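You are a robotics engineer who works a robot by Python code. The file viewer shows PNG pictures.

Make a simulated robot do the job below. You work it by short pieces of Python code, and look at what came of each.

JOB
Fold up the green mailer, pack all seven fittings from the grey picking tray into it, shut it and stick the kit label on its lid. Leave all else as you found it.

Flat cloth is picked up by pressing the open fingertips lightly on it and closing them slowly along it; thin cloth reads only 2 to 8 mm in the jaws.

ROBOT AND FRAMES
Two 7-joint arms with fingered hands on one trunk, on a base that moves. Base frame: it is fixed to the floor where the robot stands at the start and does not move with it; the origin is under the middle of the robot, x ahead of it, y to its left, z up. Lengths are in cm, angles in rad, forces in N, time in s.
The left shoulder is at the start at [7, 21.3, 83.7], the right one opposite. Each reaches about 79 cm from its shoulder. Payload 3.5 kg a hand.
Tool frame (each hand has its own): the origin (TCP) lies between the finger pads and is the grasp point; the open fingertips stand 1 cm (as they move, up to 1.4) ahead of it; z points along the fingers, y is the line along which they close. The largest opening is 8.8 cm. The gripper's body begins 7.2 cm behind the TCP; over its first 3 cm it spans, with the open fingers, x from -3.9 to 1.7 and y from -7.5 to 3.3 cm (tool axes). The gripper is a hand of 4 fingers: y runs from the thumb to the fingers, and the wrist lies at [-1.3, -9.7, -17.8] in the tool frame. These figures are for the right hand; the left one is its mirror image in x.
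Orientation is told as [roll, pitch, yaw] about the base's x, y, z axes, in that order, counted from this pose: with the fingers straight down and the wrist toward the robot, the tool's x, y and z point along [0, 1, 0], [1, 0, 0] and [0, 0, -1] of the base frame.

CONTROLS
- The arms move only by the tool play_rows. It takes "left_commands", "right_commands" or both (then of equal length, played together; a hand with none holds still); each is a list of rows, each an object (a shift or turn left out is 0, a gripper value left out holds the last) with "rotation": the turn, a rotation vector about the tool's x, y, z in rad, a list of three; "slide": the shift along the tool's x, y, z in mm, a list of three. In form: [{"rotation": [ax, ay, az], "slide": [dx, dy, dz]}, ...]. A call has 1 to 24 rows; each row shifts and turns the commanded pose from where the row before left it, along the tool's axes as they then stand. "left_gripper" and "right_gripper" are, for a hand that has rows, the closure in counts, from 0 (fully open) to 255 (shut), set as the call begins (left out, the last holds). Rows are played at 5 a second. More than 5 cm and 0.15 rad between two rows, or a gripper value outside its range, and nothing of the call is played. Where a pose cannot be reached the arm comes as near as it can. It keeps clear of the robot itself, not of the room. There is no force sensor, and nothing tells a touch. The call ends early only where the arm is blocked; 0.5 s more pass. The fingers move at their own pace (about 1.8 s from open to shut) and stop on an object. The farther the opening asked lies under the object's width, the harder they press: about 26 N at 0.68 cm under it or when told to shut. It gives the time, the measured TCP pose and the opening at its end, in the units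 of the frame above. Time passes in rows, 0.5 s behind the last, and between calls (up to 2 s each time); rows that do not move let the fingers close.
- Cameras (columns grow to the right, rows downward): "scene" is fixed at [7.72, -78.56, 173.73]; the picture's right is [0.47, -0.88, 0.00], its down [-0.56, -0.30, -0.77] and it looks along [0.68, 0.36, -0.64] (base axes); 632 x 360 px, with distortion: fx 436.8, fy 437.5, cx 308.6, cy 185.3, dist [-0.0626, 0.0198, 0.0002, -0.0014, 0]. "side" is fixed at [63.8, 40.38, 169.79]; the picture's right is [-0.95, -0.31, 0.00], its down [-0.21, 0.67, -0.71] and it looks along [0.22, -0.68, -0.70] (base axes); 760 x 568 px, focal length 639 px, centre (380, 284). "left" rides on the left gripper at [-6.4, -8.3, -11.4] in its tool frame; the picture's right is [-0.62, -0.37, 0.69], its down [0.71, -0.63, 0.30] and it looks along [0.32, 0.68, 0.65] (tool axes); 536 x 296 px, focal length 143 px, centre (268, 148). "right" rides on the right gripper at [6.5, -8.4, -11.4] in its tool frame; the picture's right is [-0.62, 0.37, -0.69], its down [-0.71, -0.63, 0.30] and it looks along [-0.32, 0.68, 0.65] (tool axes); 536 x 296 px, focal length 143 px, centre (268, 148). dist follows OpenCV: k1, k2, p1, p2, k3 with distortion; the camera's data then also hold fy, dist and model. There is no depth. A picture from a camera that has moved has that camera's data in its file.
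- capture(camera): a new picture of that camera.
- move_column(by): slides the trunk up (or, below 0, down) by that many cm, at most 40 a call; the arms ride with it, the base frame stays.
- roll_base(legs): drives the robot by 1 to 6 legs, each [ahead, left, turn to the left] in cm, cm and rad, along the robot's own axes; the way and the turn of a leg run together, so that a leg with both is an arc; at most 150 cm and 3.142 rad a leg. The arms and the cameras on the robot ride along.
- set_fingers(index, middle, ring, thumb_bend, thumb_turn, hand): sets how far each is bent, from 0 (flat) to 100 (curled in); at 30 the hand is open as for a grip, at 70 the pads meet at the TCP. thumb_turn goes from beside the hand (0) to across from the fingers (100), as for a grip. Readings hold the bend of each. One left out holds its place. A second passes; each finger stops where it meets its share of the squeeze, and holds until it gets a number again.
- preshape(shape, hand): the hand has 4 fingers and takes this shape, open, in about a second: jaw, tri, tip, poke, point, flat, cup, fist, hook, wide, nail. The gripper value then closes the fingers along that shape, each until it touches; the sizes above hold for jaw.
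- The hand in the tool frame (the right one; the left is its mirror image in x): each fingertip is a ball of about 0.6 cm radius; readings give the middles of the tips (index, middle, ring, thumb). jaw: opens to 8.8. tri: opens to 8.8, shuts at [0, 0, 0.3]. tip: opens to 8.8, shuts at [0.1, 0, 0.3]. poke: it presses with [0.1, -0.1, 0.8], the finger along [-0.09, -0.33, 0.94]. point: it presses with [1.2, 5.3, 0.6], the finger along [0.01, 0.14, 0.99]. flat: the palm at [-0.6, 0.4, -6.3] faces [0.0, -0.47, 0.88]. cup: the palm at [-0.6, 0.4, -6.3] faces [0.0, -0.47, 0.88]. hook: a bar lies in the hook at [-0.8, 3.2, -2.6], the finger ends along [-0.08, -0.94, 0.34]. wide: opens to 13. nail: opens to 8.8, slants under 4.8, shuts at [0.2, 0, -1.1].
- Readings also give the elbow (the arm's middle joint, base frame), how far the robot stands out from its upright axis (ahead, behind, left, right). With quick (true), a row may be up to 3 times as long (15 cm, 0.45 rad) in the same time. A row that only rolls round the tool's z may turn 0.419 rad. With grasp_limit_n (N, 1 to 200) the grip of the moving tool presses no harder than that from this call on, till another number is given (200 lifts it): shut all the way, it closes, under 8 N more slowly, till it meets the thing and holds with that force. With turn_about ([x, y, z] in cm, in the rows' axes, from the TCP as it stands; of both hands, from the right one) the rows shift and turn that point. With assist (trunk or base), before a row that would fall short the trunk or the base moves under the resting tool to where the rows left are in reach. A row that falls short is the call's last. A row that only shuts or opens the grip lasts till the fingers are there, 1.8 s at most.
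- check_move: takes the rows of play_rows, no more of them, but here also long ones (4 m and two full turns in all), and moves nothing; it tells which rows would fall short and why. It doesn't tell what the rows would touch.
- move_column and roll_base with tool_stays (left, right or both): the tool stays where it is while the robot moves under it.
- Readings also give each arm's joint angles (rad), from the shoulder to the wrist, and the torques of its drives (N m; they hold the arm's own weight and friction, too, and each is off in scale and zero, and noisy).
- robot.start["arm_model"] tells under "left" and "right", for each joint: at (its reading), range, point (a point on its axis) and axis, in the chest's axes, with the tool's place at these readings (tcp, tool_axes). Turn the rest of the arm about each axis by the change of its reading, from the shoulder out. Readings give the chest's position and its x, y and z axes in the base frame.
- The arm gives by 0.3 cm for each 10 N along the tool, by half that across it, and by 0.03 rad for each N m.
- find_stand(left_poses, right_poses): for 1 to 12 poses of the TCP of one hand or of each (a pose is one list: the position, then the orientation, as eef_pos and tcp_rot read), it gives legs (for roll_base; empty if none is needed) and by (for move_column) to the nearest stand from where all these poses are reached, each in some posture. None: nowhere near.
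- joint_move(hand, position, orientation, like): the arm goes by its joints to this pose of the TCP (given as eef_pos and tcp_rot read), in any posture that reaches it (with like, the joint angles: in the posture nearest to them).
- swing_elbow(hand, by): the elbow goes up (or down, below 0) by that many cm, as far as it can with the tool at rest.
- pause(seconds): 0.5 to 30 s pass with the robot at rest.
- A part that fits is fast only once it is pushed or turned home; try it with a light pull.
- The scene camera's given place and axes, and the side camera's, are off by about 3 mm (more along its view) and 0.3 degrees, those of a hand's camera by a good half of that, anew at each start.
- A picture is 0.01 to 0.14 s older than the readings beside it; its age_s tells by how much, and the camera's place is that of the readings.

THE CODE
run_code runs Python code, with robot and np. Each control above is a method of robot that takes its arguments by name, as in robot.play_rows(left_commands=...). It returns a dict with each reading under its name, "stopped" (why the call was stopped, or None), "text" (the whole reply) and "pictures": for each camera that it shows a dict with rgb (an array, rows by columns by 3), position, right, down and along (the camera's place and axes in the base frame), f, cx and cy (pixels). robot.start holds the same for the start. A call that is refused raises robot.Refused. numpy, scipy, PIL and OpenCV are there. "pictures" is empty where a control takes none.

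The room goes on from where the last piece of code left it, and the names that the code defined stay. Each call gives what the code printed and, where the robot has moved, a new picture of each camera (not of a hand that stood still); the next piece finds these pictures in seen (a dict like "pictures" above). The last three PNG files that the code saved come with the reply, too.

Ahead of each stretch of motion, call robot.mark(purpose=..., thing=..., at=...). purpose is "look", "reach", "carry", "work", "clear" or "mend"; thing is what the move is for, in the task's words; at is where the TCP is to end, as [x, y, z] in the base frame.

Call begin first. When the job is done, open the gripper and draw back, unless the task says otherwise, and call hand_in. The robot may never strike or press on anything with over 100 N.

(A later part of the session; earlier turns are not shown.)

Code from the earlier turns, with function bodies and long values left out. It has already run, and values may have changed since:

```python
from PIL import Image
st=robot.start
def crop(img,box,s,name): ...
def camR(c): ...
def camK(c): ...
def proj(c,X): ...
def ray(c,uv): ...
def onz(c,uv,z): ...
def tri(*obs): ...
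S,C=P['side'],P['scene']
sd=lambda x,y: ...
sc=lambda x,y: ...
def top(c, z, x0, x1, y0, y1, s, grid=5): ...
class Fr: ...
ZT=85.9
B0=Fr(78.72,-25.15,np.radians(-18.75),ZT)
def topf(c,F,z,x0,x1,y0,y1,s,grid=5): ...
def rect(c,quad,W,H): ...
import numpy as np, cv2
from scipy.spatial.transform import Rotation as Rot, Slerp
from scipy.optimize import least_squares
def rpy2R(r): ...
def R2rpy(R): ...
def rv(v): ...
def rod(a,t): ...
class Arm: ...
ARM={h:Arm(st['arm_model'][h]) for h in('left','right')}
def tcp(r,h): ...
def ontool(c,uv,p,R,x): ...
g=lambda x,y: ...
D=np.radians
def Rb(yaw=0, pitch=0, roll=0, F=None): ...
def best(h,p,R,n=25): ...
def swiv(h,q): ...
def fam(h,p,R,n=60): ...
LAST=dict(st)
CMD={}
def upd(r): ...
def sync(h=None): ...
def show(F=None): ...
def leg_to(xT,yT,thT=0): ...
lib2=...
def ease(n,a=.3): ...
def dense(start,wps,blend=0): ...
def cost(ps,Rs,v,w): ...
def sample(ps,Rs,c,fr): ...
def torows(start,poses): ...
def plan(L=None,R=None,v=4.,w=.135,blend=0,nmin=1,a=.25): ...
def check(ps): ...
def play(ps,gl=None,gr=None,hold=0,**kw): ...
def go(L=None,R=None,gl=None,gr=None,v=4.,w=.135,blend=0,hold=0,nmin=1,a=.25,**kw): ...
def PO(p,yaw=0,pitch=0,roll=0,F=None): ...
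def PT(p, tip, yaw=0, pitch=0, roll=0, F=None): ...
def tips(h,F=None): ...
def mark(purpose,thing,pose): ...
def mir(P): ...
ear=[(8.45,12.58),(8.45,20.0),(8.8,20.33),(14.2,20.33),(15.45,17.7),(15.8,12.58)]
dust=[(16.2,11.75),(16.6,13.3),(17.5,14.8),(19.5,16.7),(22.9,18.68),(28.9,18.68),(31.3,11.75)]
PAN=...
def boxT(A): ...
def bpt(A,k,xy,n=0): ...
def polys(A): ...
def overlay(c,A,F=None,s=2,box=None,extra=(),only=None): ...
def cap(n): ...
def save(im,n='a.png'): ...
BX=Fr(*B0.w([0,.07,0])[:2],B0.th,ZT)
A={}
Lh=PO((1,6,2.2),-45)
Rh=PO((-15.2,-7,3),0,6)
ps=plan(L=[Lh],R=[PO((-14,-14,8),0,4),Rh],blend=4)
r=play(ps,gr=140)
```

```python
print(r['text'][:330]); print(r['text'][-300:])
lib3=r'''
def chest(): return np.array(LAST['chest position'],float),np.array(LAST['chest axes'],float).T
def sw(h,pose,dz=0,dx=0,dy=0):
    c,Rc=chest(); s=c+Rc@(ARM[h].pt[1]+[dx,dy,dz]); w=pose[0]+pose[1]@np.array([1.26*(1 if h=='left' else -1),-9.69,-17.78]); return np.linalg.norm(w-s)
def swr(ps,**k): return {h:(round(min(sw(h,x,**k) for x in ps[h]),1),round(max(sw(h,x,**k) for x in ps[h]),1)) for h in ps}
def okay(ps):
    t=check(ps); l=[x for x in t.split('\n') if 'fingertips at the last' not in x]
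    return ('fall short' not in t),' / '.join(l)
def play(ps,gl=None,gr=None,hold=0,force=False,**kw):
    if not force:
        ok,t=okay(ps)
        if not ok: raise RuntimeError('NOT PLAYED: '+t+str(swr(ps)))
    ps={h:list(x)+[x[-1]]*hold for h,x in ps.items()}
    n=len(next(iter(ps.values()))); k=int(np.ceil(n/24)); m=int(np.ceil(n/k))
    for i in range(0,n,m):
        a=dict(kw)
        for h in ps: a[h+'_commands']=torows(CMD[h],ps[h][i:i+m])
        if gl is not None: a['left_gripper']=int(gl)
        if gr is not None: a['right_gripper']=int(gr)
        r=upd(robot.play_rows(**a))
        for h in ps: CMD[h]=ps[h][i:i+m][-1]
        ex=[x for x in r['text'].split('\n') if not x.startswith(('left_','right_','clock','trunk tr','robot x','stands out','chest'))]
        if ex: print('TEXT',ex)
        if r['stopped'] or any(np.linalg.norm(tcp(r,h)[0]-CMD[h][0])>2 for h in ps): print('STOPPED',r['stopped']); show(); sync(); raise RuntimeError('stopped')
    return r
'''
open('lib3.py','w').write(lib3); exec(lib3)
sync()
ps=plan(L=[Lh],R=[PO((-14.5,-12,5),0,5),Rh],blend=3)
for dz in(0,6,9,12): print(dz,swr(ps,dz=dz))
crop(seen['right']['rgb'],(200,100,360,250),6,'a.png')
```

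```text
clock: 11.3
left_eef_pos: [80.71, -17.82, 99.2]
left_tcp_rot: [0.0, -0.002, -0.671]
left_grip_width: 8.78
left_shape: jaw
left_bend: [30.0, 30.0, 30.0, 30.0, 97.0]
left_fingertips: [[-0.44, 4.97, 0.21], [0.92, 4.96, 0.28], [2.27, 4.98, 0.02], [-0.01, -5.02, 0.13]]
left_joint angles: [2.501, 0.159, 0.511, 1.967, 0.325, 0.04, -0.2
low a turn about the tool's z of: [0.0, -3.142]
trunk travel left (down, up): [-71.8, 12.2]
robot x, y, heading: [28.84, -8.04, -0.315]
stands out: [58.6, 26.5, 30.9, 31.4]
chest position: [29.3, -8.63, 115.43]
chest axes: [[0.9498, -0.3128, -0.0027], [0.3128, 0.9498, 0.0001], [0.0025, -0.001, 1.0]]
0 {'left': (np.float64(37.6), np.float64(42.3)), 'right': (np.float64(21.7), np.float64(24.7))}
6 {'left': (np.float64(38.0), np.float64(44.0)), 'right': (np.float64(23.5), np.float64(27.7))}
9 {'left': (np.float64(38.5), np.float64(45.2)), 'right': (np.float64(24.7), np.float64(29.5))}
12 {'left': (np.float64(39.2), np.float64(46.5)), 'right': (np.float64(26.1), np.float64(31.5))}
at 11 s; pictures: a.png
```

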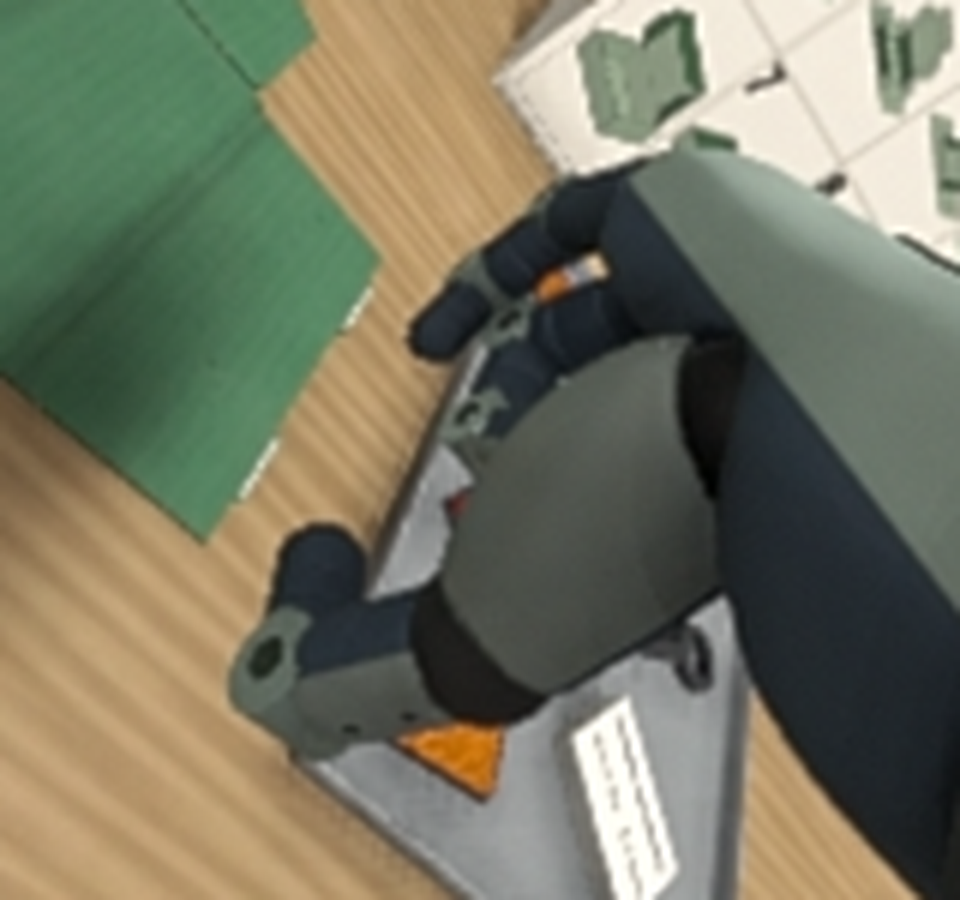

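```python
print([x for x in r['text'].split('\n') if not x.startswith(('left_','right_','clock','trunk tr','robot x','stands out','chest'))])
Rh=PO((-14.8,-7,1.2),0,6)
mark('reach','green mailer front wall',Rh)
r=upd(robot.move_column(by=11,tool_stays='both')); show(); sync()
r=go(L=[Lh],R=[PO((-14.3,-11,4),0,5),Rh],blend=3); show(); print(tips('right'),tips('left')); print(r['left_joint torques'],r['right_joint torques'])
```

```text
["right hand out of reach, approached as far as the arm can: row 5 (row 5: the arm would meet the robot's body; short by 1.0 cm and 0.0 rad)", "left joints allow a turn about the tool's z of: [4.014, -1.222]", "right joints allow a turn about the tool's z of: [0.0, -3.142]"]
l [-0.48  7.6  13.26] rpy [  0.1   0.1 -19.6] w 8.78  err [-0.01  0.02 -0.04] [0.2 0.2 0.1] q [ 2.21  0.1   0.45  1.92  0.26  0.3  -0.3 ]
r [-11.26 -24.67  12.85] rpy [ 0.2 -2.   0.3] w 4.02  err [ 0.04  0.01 -0.2 ] [-0.   0.  -0.1] q [ 2.27 -0.19 -0.5   2.44 -0.69  0.72 -0.32]
 base [-52.73   0.17] 0.7 chest 40.4 stopped None t 13.4
TEXT ["left joints allow a turn about the tool's z of: [1.571, -1.92]", "right joints allow a turn about the tool's z of: [3.491, -0.175]"]
l [1.15 5.99 2.1 ] rpy [ -0.1   0.1 -45.1] w 8.78  err [ 0.15 -0.08 -0.1 ] [-0.   0.1 -0.1] q [ 1.87  0.09  0.31  1.58 -0.15  0.14 -0.85]
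r [-14.69  -6.91   1.36] rpy [-0.1 -5.9  0. ] w 4.02  err [0.11 0.02 0.16] [-0.1  0.1  0. ] q [ 1.72 -0.27  0.61  2.18  1.29  0.89  1.04]
 base [-52.74   0.17] 0.7 chest 39.5 stopped None t 16.9
[[-12.2   -6.9    2.67]
 [-15.32  -7.67   5.23]
 [-15.76  -9.15   5.9 ]
 [-17.44  -6.88   2.28]] [[ 4.34  2.08  1.89]
 [ 5.3   3.05  1.81]
 [ 6.27  3.99  2.07]
 [-2.4   9.47  1.98]]
[14.91, 0.7, 2.22, -1.69, -0.72, 0.21, 0.0] [10.86, 1.74, 1.85, 0.28, 0.62, 0.33, -0.01]
at 17 s; pictures: scene, right, left, side
```

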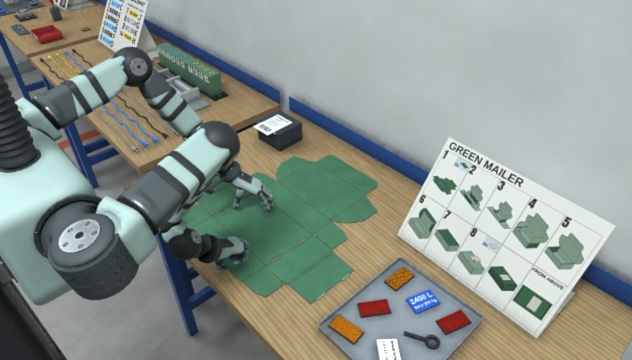

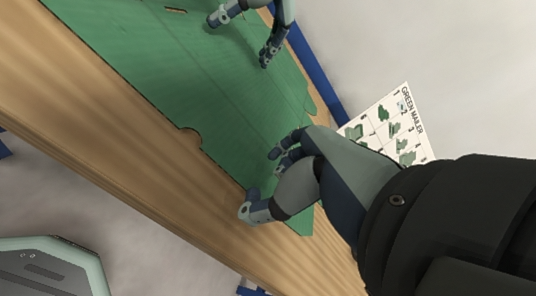

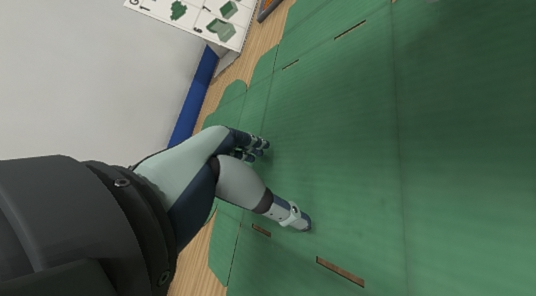

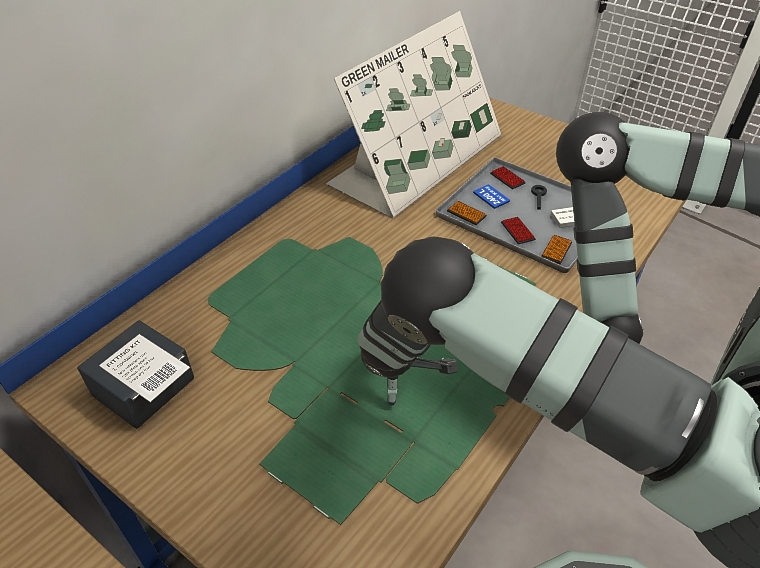

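```python
def wrench(h,t0):
    q=np.array(LAST[h+'_joint angles']); p,R,pts,axs=ARM[h].fk(q,True); J=np.cross(axs,(p-pts)/100)
    dt=np.array(LAST[h+'_joint torques'])-t0; w=np.array([1,1,1,1,3,3,3.])
    F=np.linalg.lstsq(J*w[:,None],-dt*w,rcond=None)[0]; return BX.R.T@chest()[1]@F   # force on the hand, box frame
def tq(h): return np.array(LAST[h+'_joint torques'])
def rel(h,d,F=None): return CMD[h][0]+(F or BX).R@np.array(d,float),CMD[h][1]
T0={h:tq(h) for h in ARM}
mark('reach','green mailer front wall',rel('right',(0,0,-1.7)))
r=go(L=[rel('left',(0,0,-1.35))],R=[rel('right',(0,0,-1.7))],v=.6); show(); print(tips('right'),tips('left')); print([wrench(h,T0[h]) for h in ARM]); print(r['left_fingertips'],r['right_fingertips'])
save(overlay(cap('right'),A,s=7,box=(170,110,330,250),extra=tips('right')))
```

```text
TEXT ["left joints allow a turn about the tool's z of: [1.571, -1.92]", "right joints allow a turn about the tool's z of: [3.491, -0.175]"]
l [1.01 6.1  1.28] rpy [  0.1  -0.9 -45.1] w 8.73  err [0.01 0.03 0.43] [-0.6 -0.6 -0.1] q [ 1.83  0.1   0.31  1.56 -0.17  0.16 -0.87]
r [-14.84  -7.02  -0.2 ] rpy [-0.2 -5.8  0.1] w 4.02  err [-0.04 -0.09  0.3 ] [-0.2  0.2  0.1] q [ 1.68 -0.27  0.58  2.13  1.26  0.92  1.01]
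 base [-52.74   0.17] 0.7 chest 39.5 stopped None t 18.2
[[-12.35  -7.01   1.11]
 [-15.46  -7.78   3.67]
 [-15.9   -9.26   4.34]
 [-17.59  -7.03   0.75]] [[ 4.21  2.2   1.14]
 [ 5.08  3.18  1.09]
 [ 6.14  4.11  1.34]
 [-2.54  9.58  1.07]]
[array([-1.84,  1.07,  9.43]), array([0.64, 0.08, 3.43])]
[[-0.44, 4.97, 0.21], [0.87, 4.89, 0.26], [2.27, 4.98, 0.02], [-0.01, -5.02, 0.13]] [[0.08, 2.61, -1.05], [-0.7, -0.23, -3.91], [-2.18, -0.6, -4.62], [0.06, -2.64, -1.22]]
at 18 s; pictures: scene, right, left, side, a.png
```

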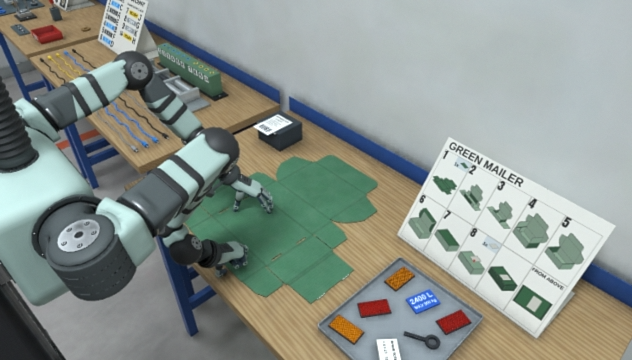

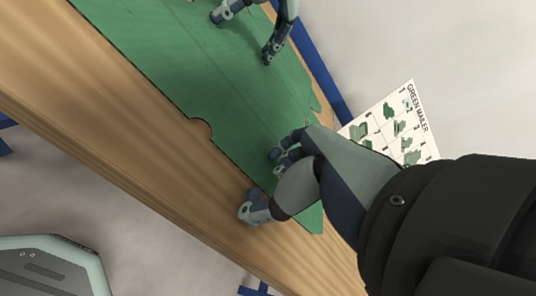

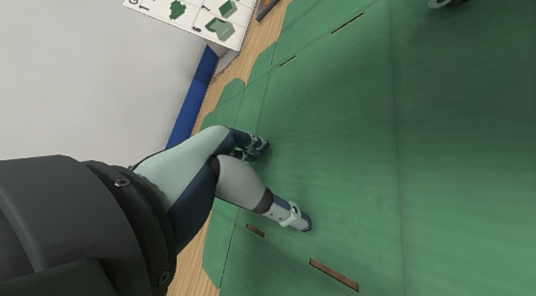

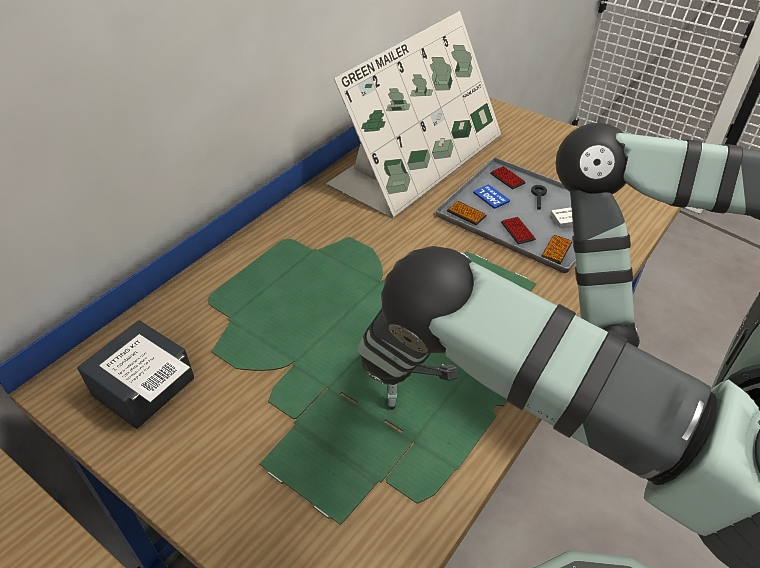

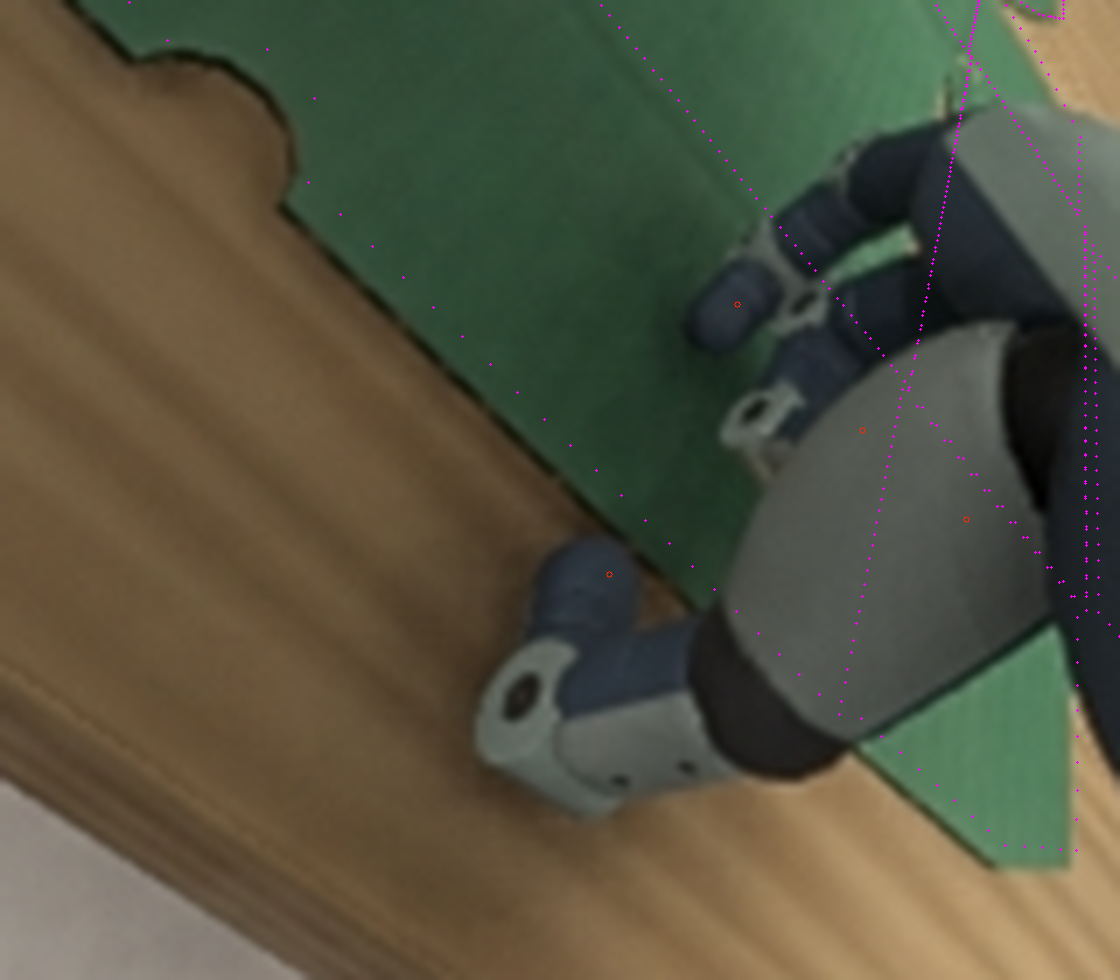

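```python
_play_ex=None
lib3=lib3.replace("if not x.startswith(('left_','right_','clock','trunk tr','robot x','stands out','chest'))","if not x.startswith(('left_','right_','clock','trunk tr','robot x','stands out','chest','left joints allow','right joints allow'))")
open('lib3.py','w').write(lib3); exec(lib3)
mark('work','green mailer front wall',rel('right',(1.4,0,0)))
r=go(R=[rel('right',(1.4,0,0))],v=.4); show(); print(tips('right')); print([wrench(h,T0[h]) for h in ARM]); print(r['right_fingertips'])
save(overlay(cap('right'),A,s=7,box=(170,110,330,250),extra=tips('right')))
```

```text
l [1.05 6.12 1.26] rpy [  0.2  -1.  -45.1] w 8.77  err [0.05 0.05 0.41] [-0.6 -0.8 -0.1] q [ 1.84  0.1   0.31  1.56 -0.17  0.16 -0.87]
r [-13.81  -7.06   0.02] rpy [-0.2 -6.   0.1] w 4.02  err [-0.41 -0.13  0.52] [-0.2  0.   0.1] q [ 1.7  -0.2   0.61  2.11  1.2   0.92  0.88]
 base [-52.74   0.17] 0.7 chest 39.1 stopped None t 19.7
[[-11.33  -7.04   1.33]
 [-14.45  -7.82   3.89]
 [-14.88  -9.3    4.56]
 [-16.69  -7.11   0.86]]
[array([-0.23,  1.56,  8.76]), array([-5.85, -0.69,  6.46])]
[[0.08, 2.61, -1.05], [-0.7, -0.23, -3.91], [-2.18, -0.6, -4.62], [0.03, -2.78, -1.13]]
at 20 s; pictures: scene, right, side, a.png
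```

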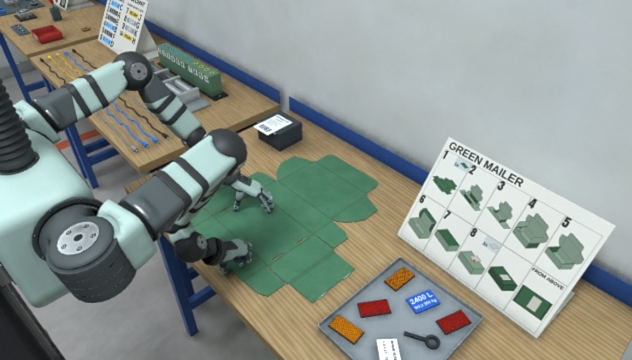

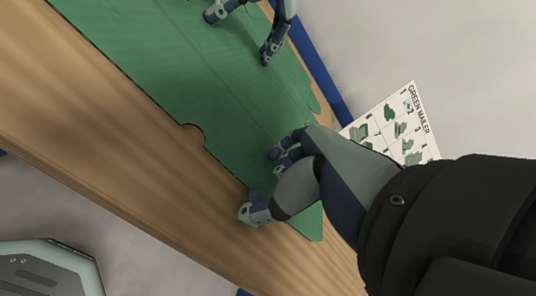

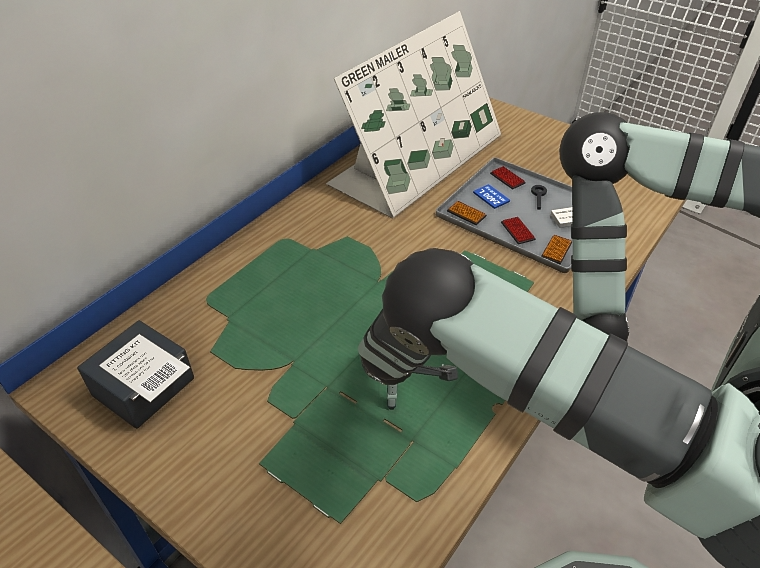

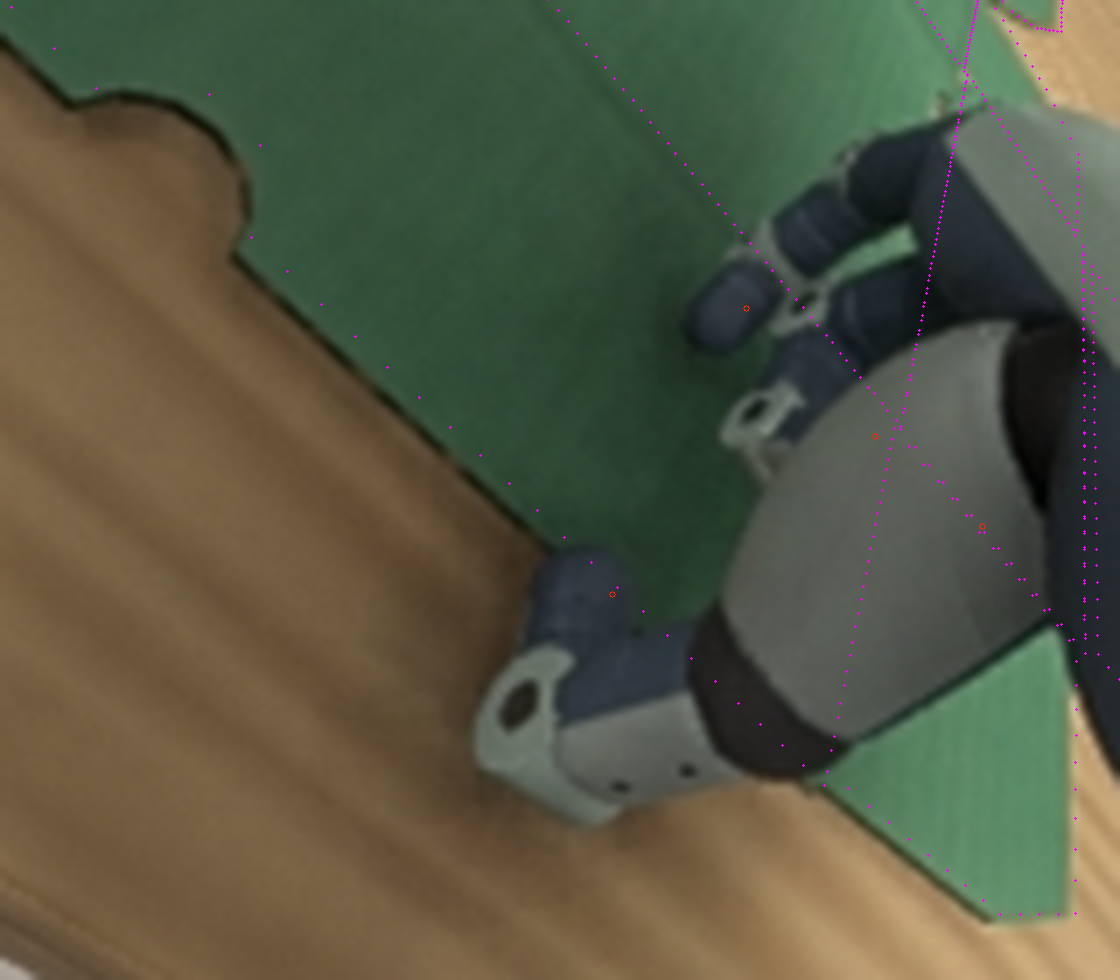

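```python
mark('work','green mailer front wall',rel('right',(.25,0,2)))
r=go(R=[rel('right',(.05,0,.8)),rel('right',(.25,0,2))],v=.45); show(); print(tips('right')); print([wrench(h,T0[h]) for h in ARM]); print(r['right_fingertips'])
save(overlay(cap('right'),A,s=7,box=(170,110,330,250),extra=tips('right')))
```

```text
l [1.35 5.95 1.1 ] rpy [  0.2  -1.  -45. ] w 8.23  err [ 0.35 -0.12  0.25] [-0.6 -0.8  0. ] q [ 1.84  0.1   0.31  1.57 -0.17  0.16 -0.87]
r [-13.1   -7.23   1.78] rpy [-0.2 -6.3  0.1] w 4.0  err [ 0.05 -0.3   0.28] [-0.2 -0.3  0. ] q [ 1.76 -0.2   0.63  2.16  1.22  0.89  0.9 ]
 base [-52.73   0.17] 0.7 chest 39.1 stopped None t 21.3
[[-10.62  -7.21   3.11]
 [-13.76  -7.98   5.64]
 [-14.2   -9.46   6.31]
 [-15.8   -7.15   2.69]]
[array([ 3.25, -1.1 ,  6.57]), array([ 0.8 , -0.12, -2.12])]
[[0.08, 2.61, -1.05], [-0.7, -0.23, -3.91], [-2.18, -0.6, -4.62], [0.14, -2.58, -1.2]]
at 21 s; pictures: scene, right, left, side, a.png
```

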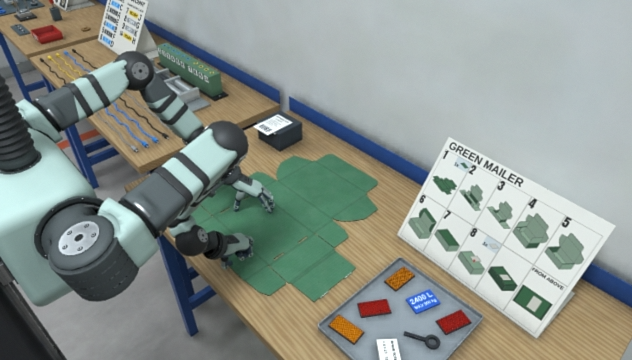

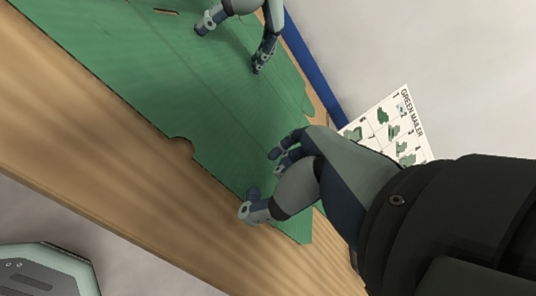

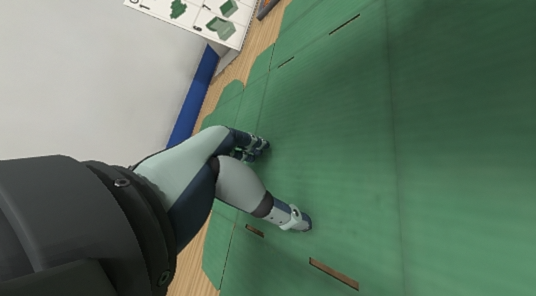

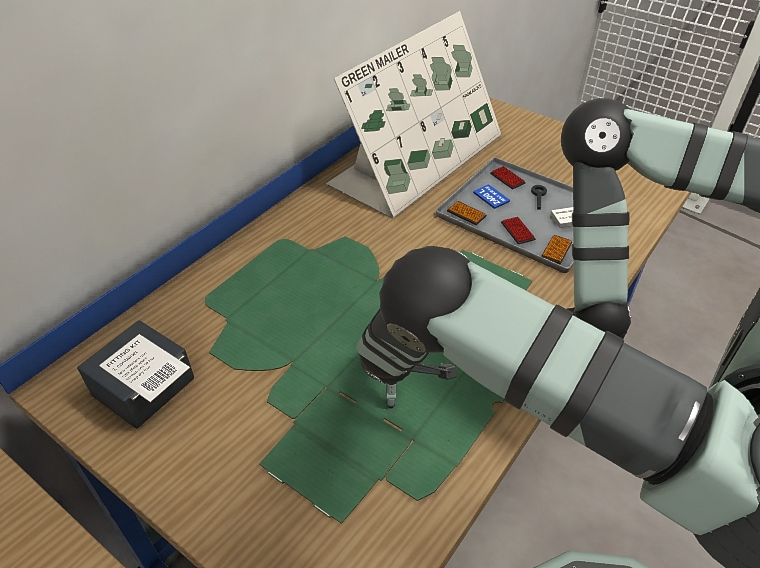

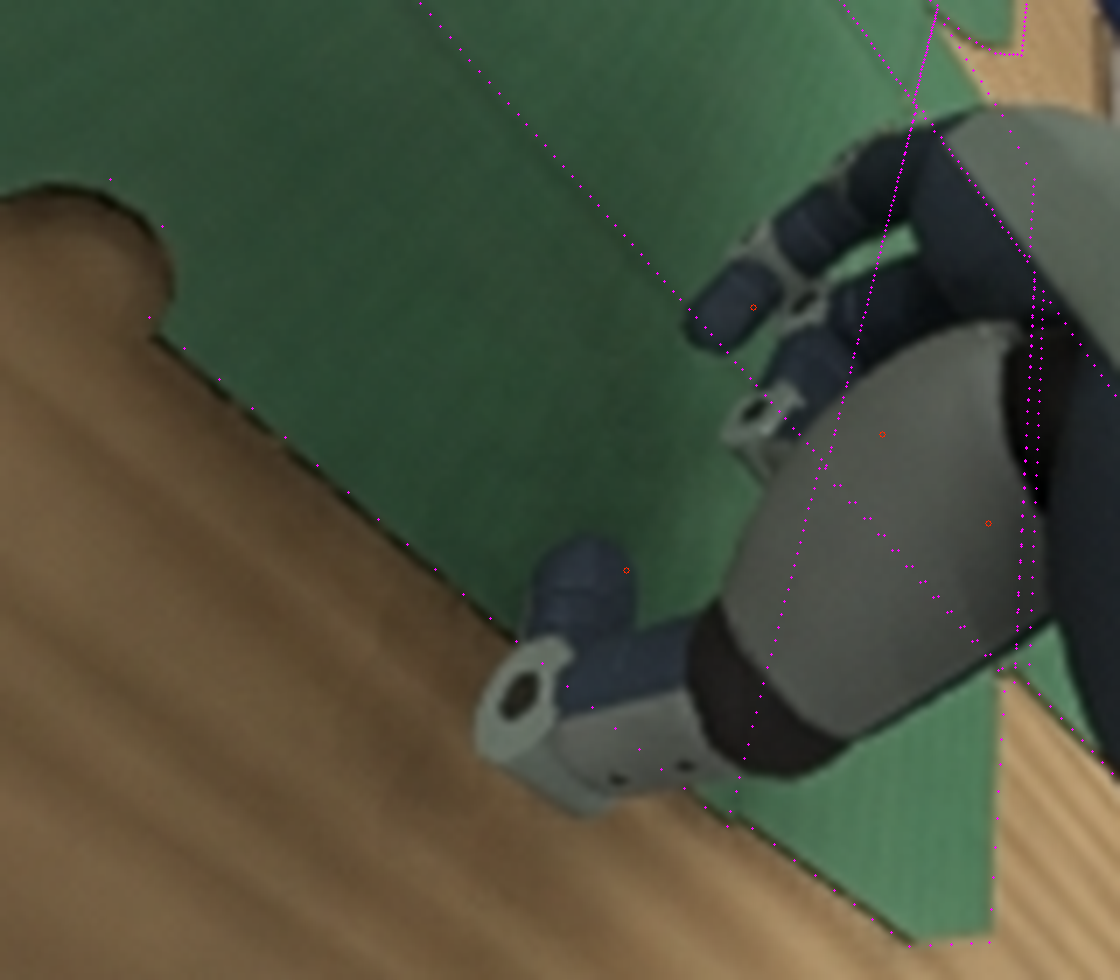

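```python
lib4=r'''
from scipy.ndimage import map_coordinates
def gness(c):
    im=c['rgb'].astype(float); return (im[...,1]-im[...,0])/(im[...,1]+im[...,0]+10)
def edgepts(keys):
    out=[]
    for k in keys:
        Pp=np.array(PAN[k][3],float); cen=Pp.mean(0)
        for a,b in zip(Pp,np.roll(Pp,-1,0)):
            Ln=np.linalg.norm(b-a); n=np.array([b[1]-a[1],a[0]-b[0]])/Ln
            if n@(a-cen)<0: n=-n
            if Ln<1.5: continue
            for t in np.linspace(0,1,int(Ln/.6)+2)[1:-1]: out.append((k,a+(b-a)*t,n))
    return out
def fitbox(cams,A,F,free=(),keys=None,pose=True,W=(10,5,3),verbose=True):
    E=edgepts(keys or list(PAN)); ks=np.array([e[0] for e in E]); P0=np.array([np.r_[e[1],0] for e in E]); N0=np.array([np.r_[e[2],0] for e in E])
    G=[gness(c) for c in cams]
    def un(x):
        F2=Fr(F.o[0]+x[0],F.o[1]+x[1],F.th+x[2]/20,F.o[2]) if pose else F; A2=dict(A)
        for i,k in enumerate(free): A2[k]=A.get(k,0)+x[3+i]*5
        return F2,A2
    def pts(x,off=0):
        F2,A2=un(x); T=boxT(A2); X=np.zeros_like(P0)
        for k in set(ks): m=ks==k; X[m]=(P0[m]+off*N0[m])@T[k][0].T+T[k][1]
        return F2.w(X)
    x=np.zeros(3+len(free))
    for w in W:
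        X=pts(x);X2=pts(x,.05);obs=[]
        for c,g in zip(cams,G):
            Y=(X-c['position'])@camR(c).T; u=proj(c,X); n=proj(c,X2)-u
            X3=X+np.roll(X,-1,0)*0; t=proj(c,np.roll(X,-1,0))-u; tb=u-proj(c,np.roll(X,1,0))
            same=(np.abs(N0-np.roll(N0,-1,0)).sum(1)<1e-6)&(ks==np.roll(ks,-1)); t[~same]=tb[~same]
            nn=np.c_[t[:,1],-t[:,0]]; nn/=np.linalg.norm(nn,axis=1)[:,None]+1e-9; nn*=np.sign((nn*n).sum(1))[:,None]
            s=np.arange(-w-2,w+2.01,.5); U=u[:,None]+s[None,:,None]*nn[:,None]
            pr=map_coordinates(g,[U[...,1]-.5,U[...,0]-.5],order=1,cval=0.)
            for i in np.where(Y[:,2]>2)[0]:
                p=pr[i]; cr=[j for j in range(4,len(s)-5) if p[j]>.07>=p[j+1] and p[j-4]>.14 and p[j+5]<-.04]
                if cr:
                    j=min(cr,key=lambda j:abs(s[j])); d=s[j]+.5*(p[j]-.07)/(p[j]-p[j+1]); obs.append((id(c),i,u[i]+d*nn[i],nn[i],Y[i,2]/c['f']))
        grp=[(c,[o for o in obs if o[0]==id(c)]) for c in cams]; grp=[(c,np.array([o[1] for o in O]),np.array([o[2] for o in O]),np.array([o[3] for o in O]),np.array([o[4] for o in O])) for c,O in grp if O]
        def res(x):
            X=pts(x); return np.concatenate([((proj(c,X[i])-u)*n).sum(1)*sc for c,i,u,n,sc in grp]+[x*.01])
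        so=least_squares(res,x,loss='soft_l1',f_scale=.1); x=so.x
    F2,A2=un(x)
    if verbose: print('fit',B0.l(F2.o)[:2],round(np.degrees(F2.th-B0.th),2),{k:round(A2[k],1) for k in free},'n',[len(g[1]) for g in grp],'med',round(float(np.median(np.abs(so.fun))),3))
    return F2,A2
'''
open('lib4.py','w').write(lib4); exec(lib4)
for c in(S,C): fitbox([c],A,BX)
now={n:cap(n) for n in('side','scene','left','right')}
for n in now: print(n,end=' '); fitbox([now[n]],A,BX)
BX,_=fitbox([now['side'],now['scene']],A,BX)
# table edge
for c,uv in[(S,(190+945/3.5,220+1115/3.5)),(S,(190+1320/3.5,220+560/3.5)),(C,(170+5/6,140+590/6)),(C,(170+430/6,140+1010/6))]: print(B0.l(onz(c,uv,86.0)))
th=(.1,-2.55,-1.19)
for yaw,pit,y in[(0,22,-7),(25,22,-9),(45,22,-9),(30,10,-9)]:
    g=PT((-26.3,y,-.8),th,yaw,pit,F=B0); ps=plan(R=[PT((-26,y,4),th,yaw,pit,F=B0),g]); print(yaw,pit,okay(ps),swr(ps))
```

```text
fit [-0.02  0.07] 0.0 {} n [337] med 0.051
fit [0.22 0.18] -0.43 {} n [305] med 0.098
side fit [ 0.45 -0.05] 0.91 {} n [259] med 0.056
scene fit [0.62 0.14] 0.48 {} n [225] med 0.078
left fit [-0.26  0.32] 1.21 {} n [118] med 0.132
right fit [-0.2   0.67] 1.01 {} n [155] med 0.245
fit [ 0.49 -0.01] 0.85 {} n [262, 224] med 0.066
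[-21.65  21.14   0.1 ]
[-21.91 -11.62   0.1 ]
[-21.24  13.08   0.1 ]
[-20.38 -18.53   0.1 ]
0 22 (False, 'right hand would fall short: row 2, 3, 4 (row 2: joint 2, 5 at its end (1 is at the shoulder); short by 3.5 cm and 0.087 rad; no clear posture reaches the last pose from here; it does with the base 0.0 cm ahead and 10.0 to the left; it does with the tool turned by [0.087, 0.244, 0.0] rad about the base axes; with assist the robot looks for a place from which the rows are in reach)') {'right': (np.float64(26.7), np.float64(30.6))}
25 22 (False, 'right hand would fall short: row 2, 3, 4, 5 (row 2: joint 2, 5 at its end (1 is at the shoulder); short by 0.6 cm and 0.035 rad; another posture of the arm reaches the last pose; with assist the robot looks for a place from which the rows are in reach)') {'right': (np.float64(24.4), np.float64(30.9))}
45 22 (False, 'right hand would fall short: row 4, 5, 6, 7, 8, 9 (row 4: joint 2, 5 at its end (1 is at the shoulder); short by 1.5 cm and 0.105 rad; another posture of the arm reaches the last pose; with assist the robot looks for a place from which the rows are in reach)') {'right': (np.float64(25.2), np.float64(31.4))}
30 10 (False, 'right hand would fall short: row 3, 4, 5 (row 3: joint 2, 5 at its end (1 is at the shoulder); short by 0.6 cm and 0.017 rad; another posture of the arm reaches the last pose; with assist the robot looks for a place from which the rows are in reach)') {'right': (np.float64(23.7), np.float64(31.0))}
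at 21 s; pictures: scene, side
```

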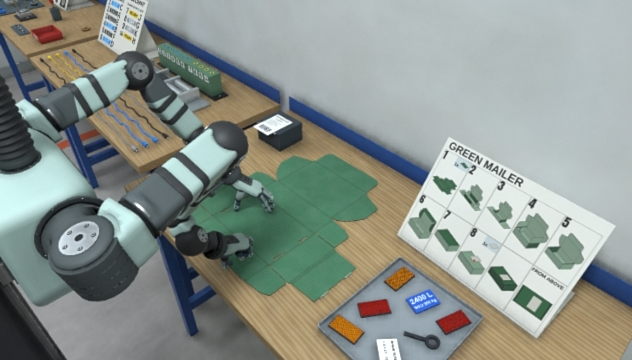

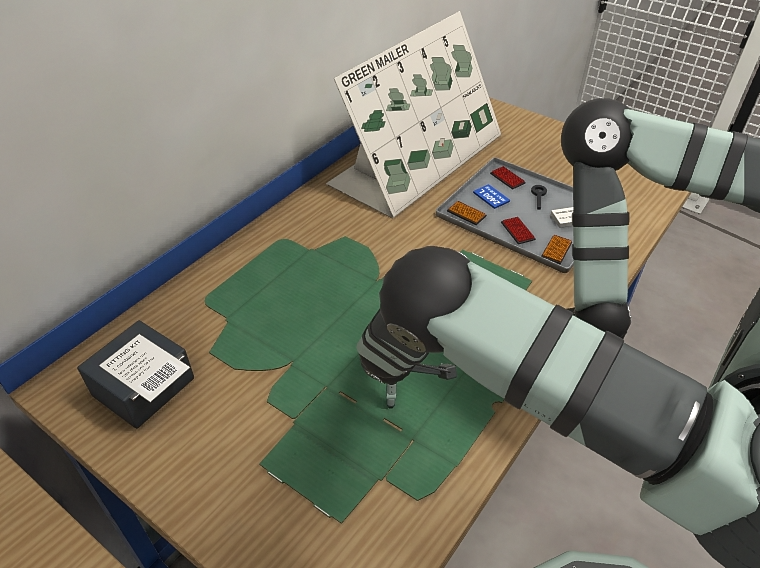

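```python
robot.mark(purpose='work',thing='green mailer',at=rel('left',(-9.3,0,0),B0)[0].tolist())
def roll(leg,**kw):
    b0=np.array(LAST['robot x, y, heading']); r=upd(robot.roll_base(legs=[leg],**kw)); b1=np.array(LAST['robot x, y, heading'])
    Rz=rod([0,0,1],b1[2]-b0[2])
    for h in CMD:
        if kw.get('tool_stays') in(h,'both'): continue
        CMD[h]=(Rz@(CMD[h][0]-np.r_[b0[:2],0])+np.r_[b1[:2],0],Rz@CMD[h][1])
    return r
r=roll([-9.3,0,0]); show(); print(tips('left',B0),wrench('left',T0['left']))
```

```text
l [-8.09  6.1   1.22] rpy [ -0.1  -0.9 -45.1] w 7.97  err [-0.26  0.11  0.37] [-0.6 -0.6 -0. ] q [ 1.84  0.1   0.31  1.57 -0.17  0.15 -0.87]
r [-22.29  -7.07   1.67] rpy [-0.2 -6.3  0.2] w 4.0  err [-0.3  -0.08  0.17] [-0.2 -0.3  0.2] q [ 1.76 -0.19  0.64  2.15  1.22  0.89  0.89]
 base [-61.56   0.15] 0.6 chest 39.2 stopped None t 23.0
[[ -4.89   2.27   1.09]
 [ -4.25   3.41   0.94]
 [ -2.97   4.18   1.27]
 [-11.64   9.65   1.01]] [-2.3   0.48  9.39]
at 23 s; pictures: scene, right, left, side
```

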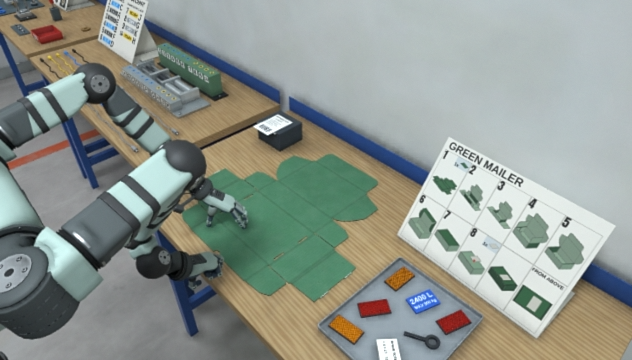

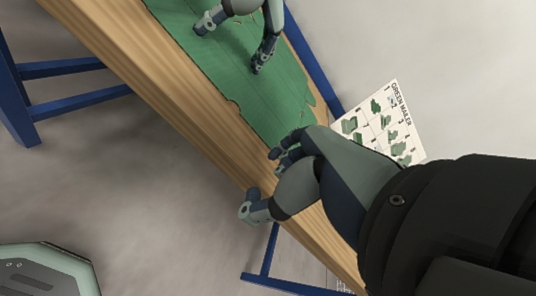

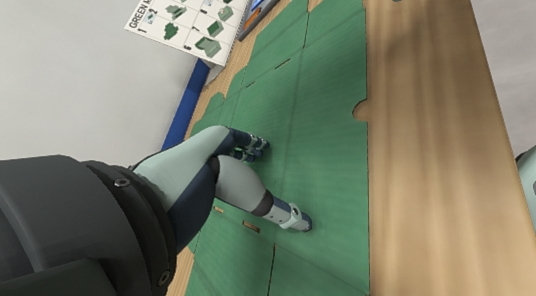

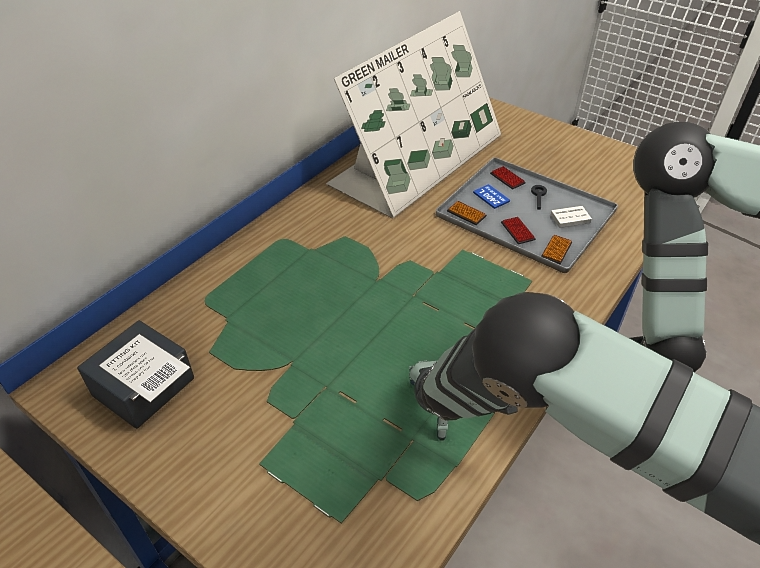

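```python
fitbox([seen['side']],A,BX); fitbox([seen['left']],A,BX); fitbox([seen['right']],A,BX)
def cr(c,box,s): return np.array(Image.fromarray(c['rgb']).crop(box).resize((int((box[2]-box[0])*s),int((box[3]-box[1])*s)),Image.LANCZOS))
save(np.hstack([cr(seen['right'],(185,0,295,85),7),cr(seen['left'],(255,175,340,260),7)]))
print(LAST['left_fingertips'],LAST['left_bend'])
```

```text
fit [ 0.44 -0.03] 0.82 {} n [292] med 0.057
fit [0.22 0.69] 0.54 {} n [174] med 0.086
fit [ 2.23 -5.27] 12.27 {} n [149] med 0.515
[[-0.44, 4.97, 0.21], [0.82, 4.62, 0.35], [2.27, 4.98, 0.02], [-0.01, -5.02, 0.13]] [30.0, 34.0, 30.0, 34.0, 97.0]
at 23 s; pictures: a.png
```

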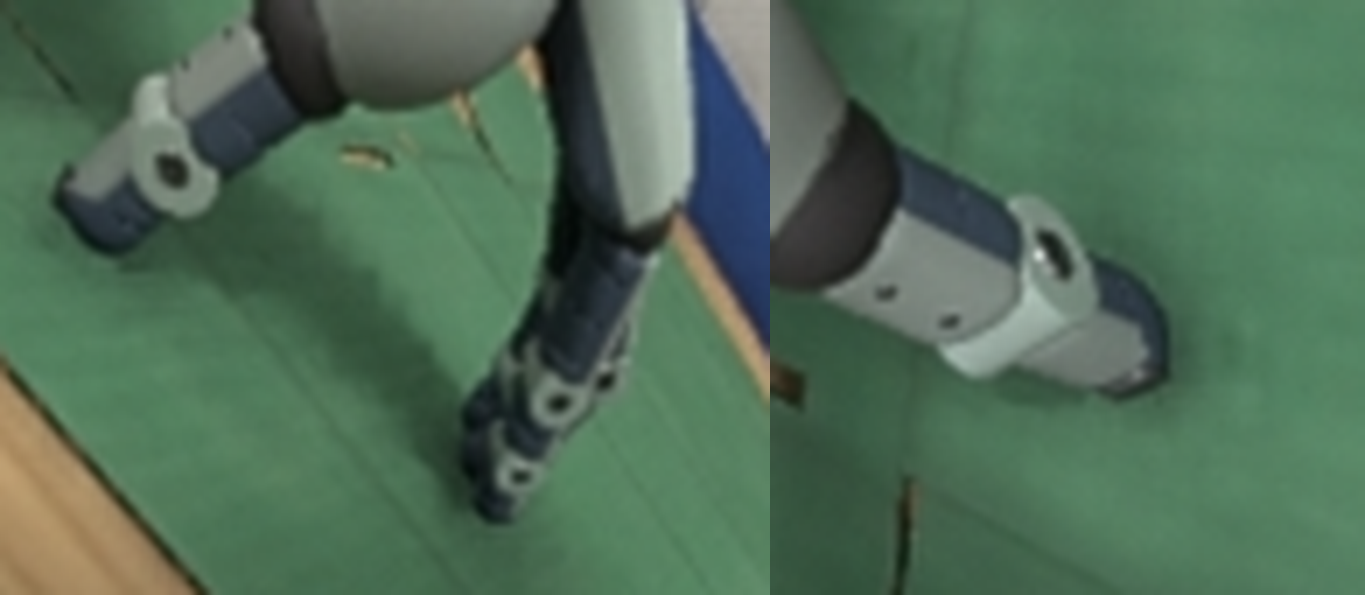

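```python
CMD['right']=tcp(LAST,'right'); CMD['left']=(tcp(LAST,'left')[0]-[0,0,.37],Rb(-45,F=B0))
g=PO((1.3,4,1.0),-50)
mark('mend','green mailer',g)
ps=plan(L=[rel('left',(2,0,1.5)),PO((0,4.3,2.3),-50),g],blend=1.5); print(okay(ps),swr(ps))
r=upd(robot.preshape(shape='wide',hand='left')); print(r['left_fingertips'],r['left_bend'])
r=play(ps); show(); print(tips('left')); T0['left']=tq('left')
```

```text
(True, 'every row is in reach') {'left': (np.float64(47.1), np.float64(55.7))}
[[-0.44, 6.98, -0.98], [0.89, 6.86, -0.78], [2.29, 6.69, -1.11], [-0.02, -7.01, -1.13]] [14.0, 17.0, 16.0, 0.0, 100.0]
l [1.8  4.07 1.44] rpy [  0.   -0.9 -49.2] w 12.99  err [0.07 0.06 0.44] [-0.7 -0.6 -0. ] q [ 1.63 -0.    0.33  0.93 -0.19 -0.27 -0.83]
r [-22.25  -7.08   1.72] rpy [-0.2 -6.3  0.2] w 4.0  err [ 0.04 -0.01  0.05] [0. 0. 0.] q [ 1.76 -0.2   0.64  2.16  1.23  0.89  0.91]
 base [-61.56   0.15] 0.6 chest 39.1 stopped None t 25.6
[[ 5.47 -1.63  2.84]
 [ 6.61 -0.78  2.75]
 [ 7.68  0.15  2.9 ]
 [-3.28  9.57  2.7 ]]
at 26 s; pictures: scene, left, side
```

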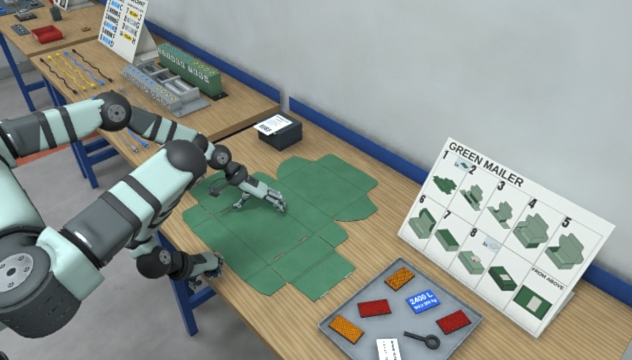

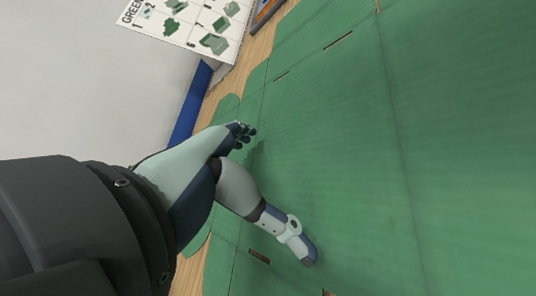

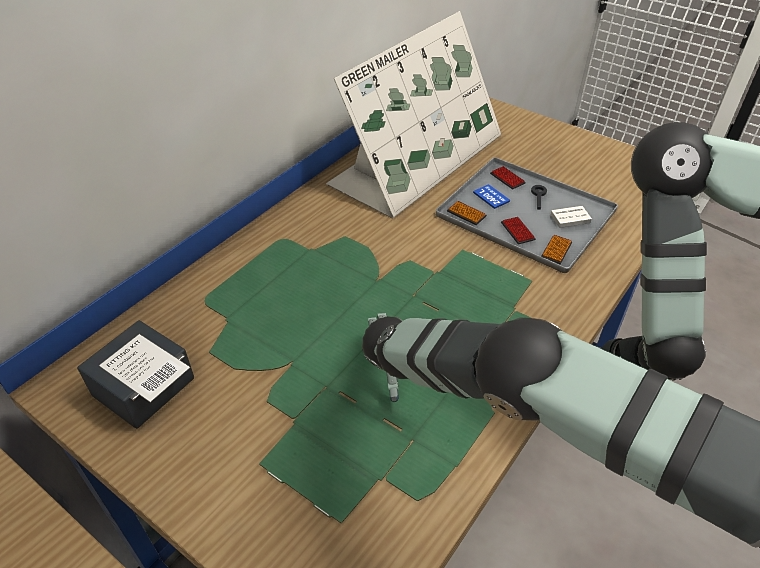

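```python
sync()
g=PO((1.7,4.1,-.65),-50)
mark('work','green mailer',(g[0]+B0.R@[-9.8,0,0],))
r=go(L=[g],v=.7); show(); print(tips('left'),wrench('left',T0['left']))
r=go(L=[rel('left',(-3,0,0),B0)],v=.9); show(); print(tips('left'),wrench('left',T0['left']),r['left_bend'])
c=cap('side'); F1,_=fitbox([c],A,Fr(*(BX.o[:2]+(B0.R@[-1.5,0,0])[:2]),BX.th,ZT),W=(16,8,4,3))
```

```text
l [ 2.32  3.97 -0.32] rpy [ -0.1  -0.7 -49.2] w 13.0  err [ 0.19 -0.15  0.33] [-0.6 -0.4 -0. ] q [ 1.54 -0.02  0.33  0.8  -0.19 -0.31 -0.83]
r [-22.28  -7.06   1.72] rpy [-0.2 -6.3  0.2] w 4.0  err [-0.04  0.02  0.  ] [0. 0. 0.] q [ 1.75 -0.2   0.63  2.15  1.22  0.89  0.9 ]
 base [-61.57   0.15] 0.6 chest 39.3 stopped None t 26.9
[[ 5.99 -1.74  1.06]
 [ 7.15 -0.9   0.9 ]
 [ 8.21  0.04  1.12]
 [-2.76  9.45  0.96]] [-0.32  0.49  4.7 ]
l [-0.52  3.81 -0.32] rpy [  0.2  -0.7 -49.1] w 12.99  err [ 0.35 -0.3   0.33] [-0.4 -0.6  0. ] q [ 1.64 -0.    0.31  1.05 -0.19 -0.16 -0.84]
r [-22.24  -7.09   1.71] rpy [-0.2 -6.3  0.2] w 4.0  err [ 0.   -0.01 -0.01] [0. 0. 0.] q [ 1.75 -0.2   0.64  2.16  1.22  0.89  0.9 ]
 base [-61.56   0.14] 0.6 chest 39.3 stopped None t 28.2
[[ 3.15 -1.85  1.05]
 [ 4.27 -1.11  0.92]
 [ 5.36 -0.07  1.12]
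 [-5.57  9.33  0.92]] [ 3.49 -0.81  4.47] [13.0, 15.0, 12.0, 0.0, 100.0]
fit [ 0.2  -0.07] 1.09 {} n [300] med 0.054
at 28 s; pictures: scene, left, side
```

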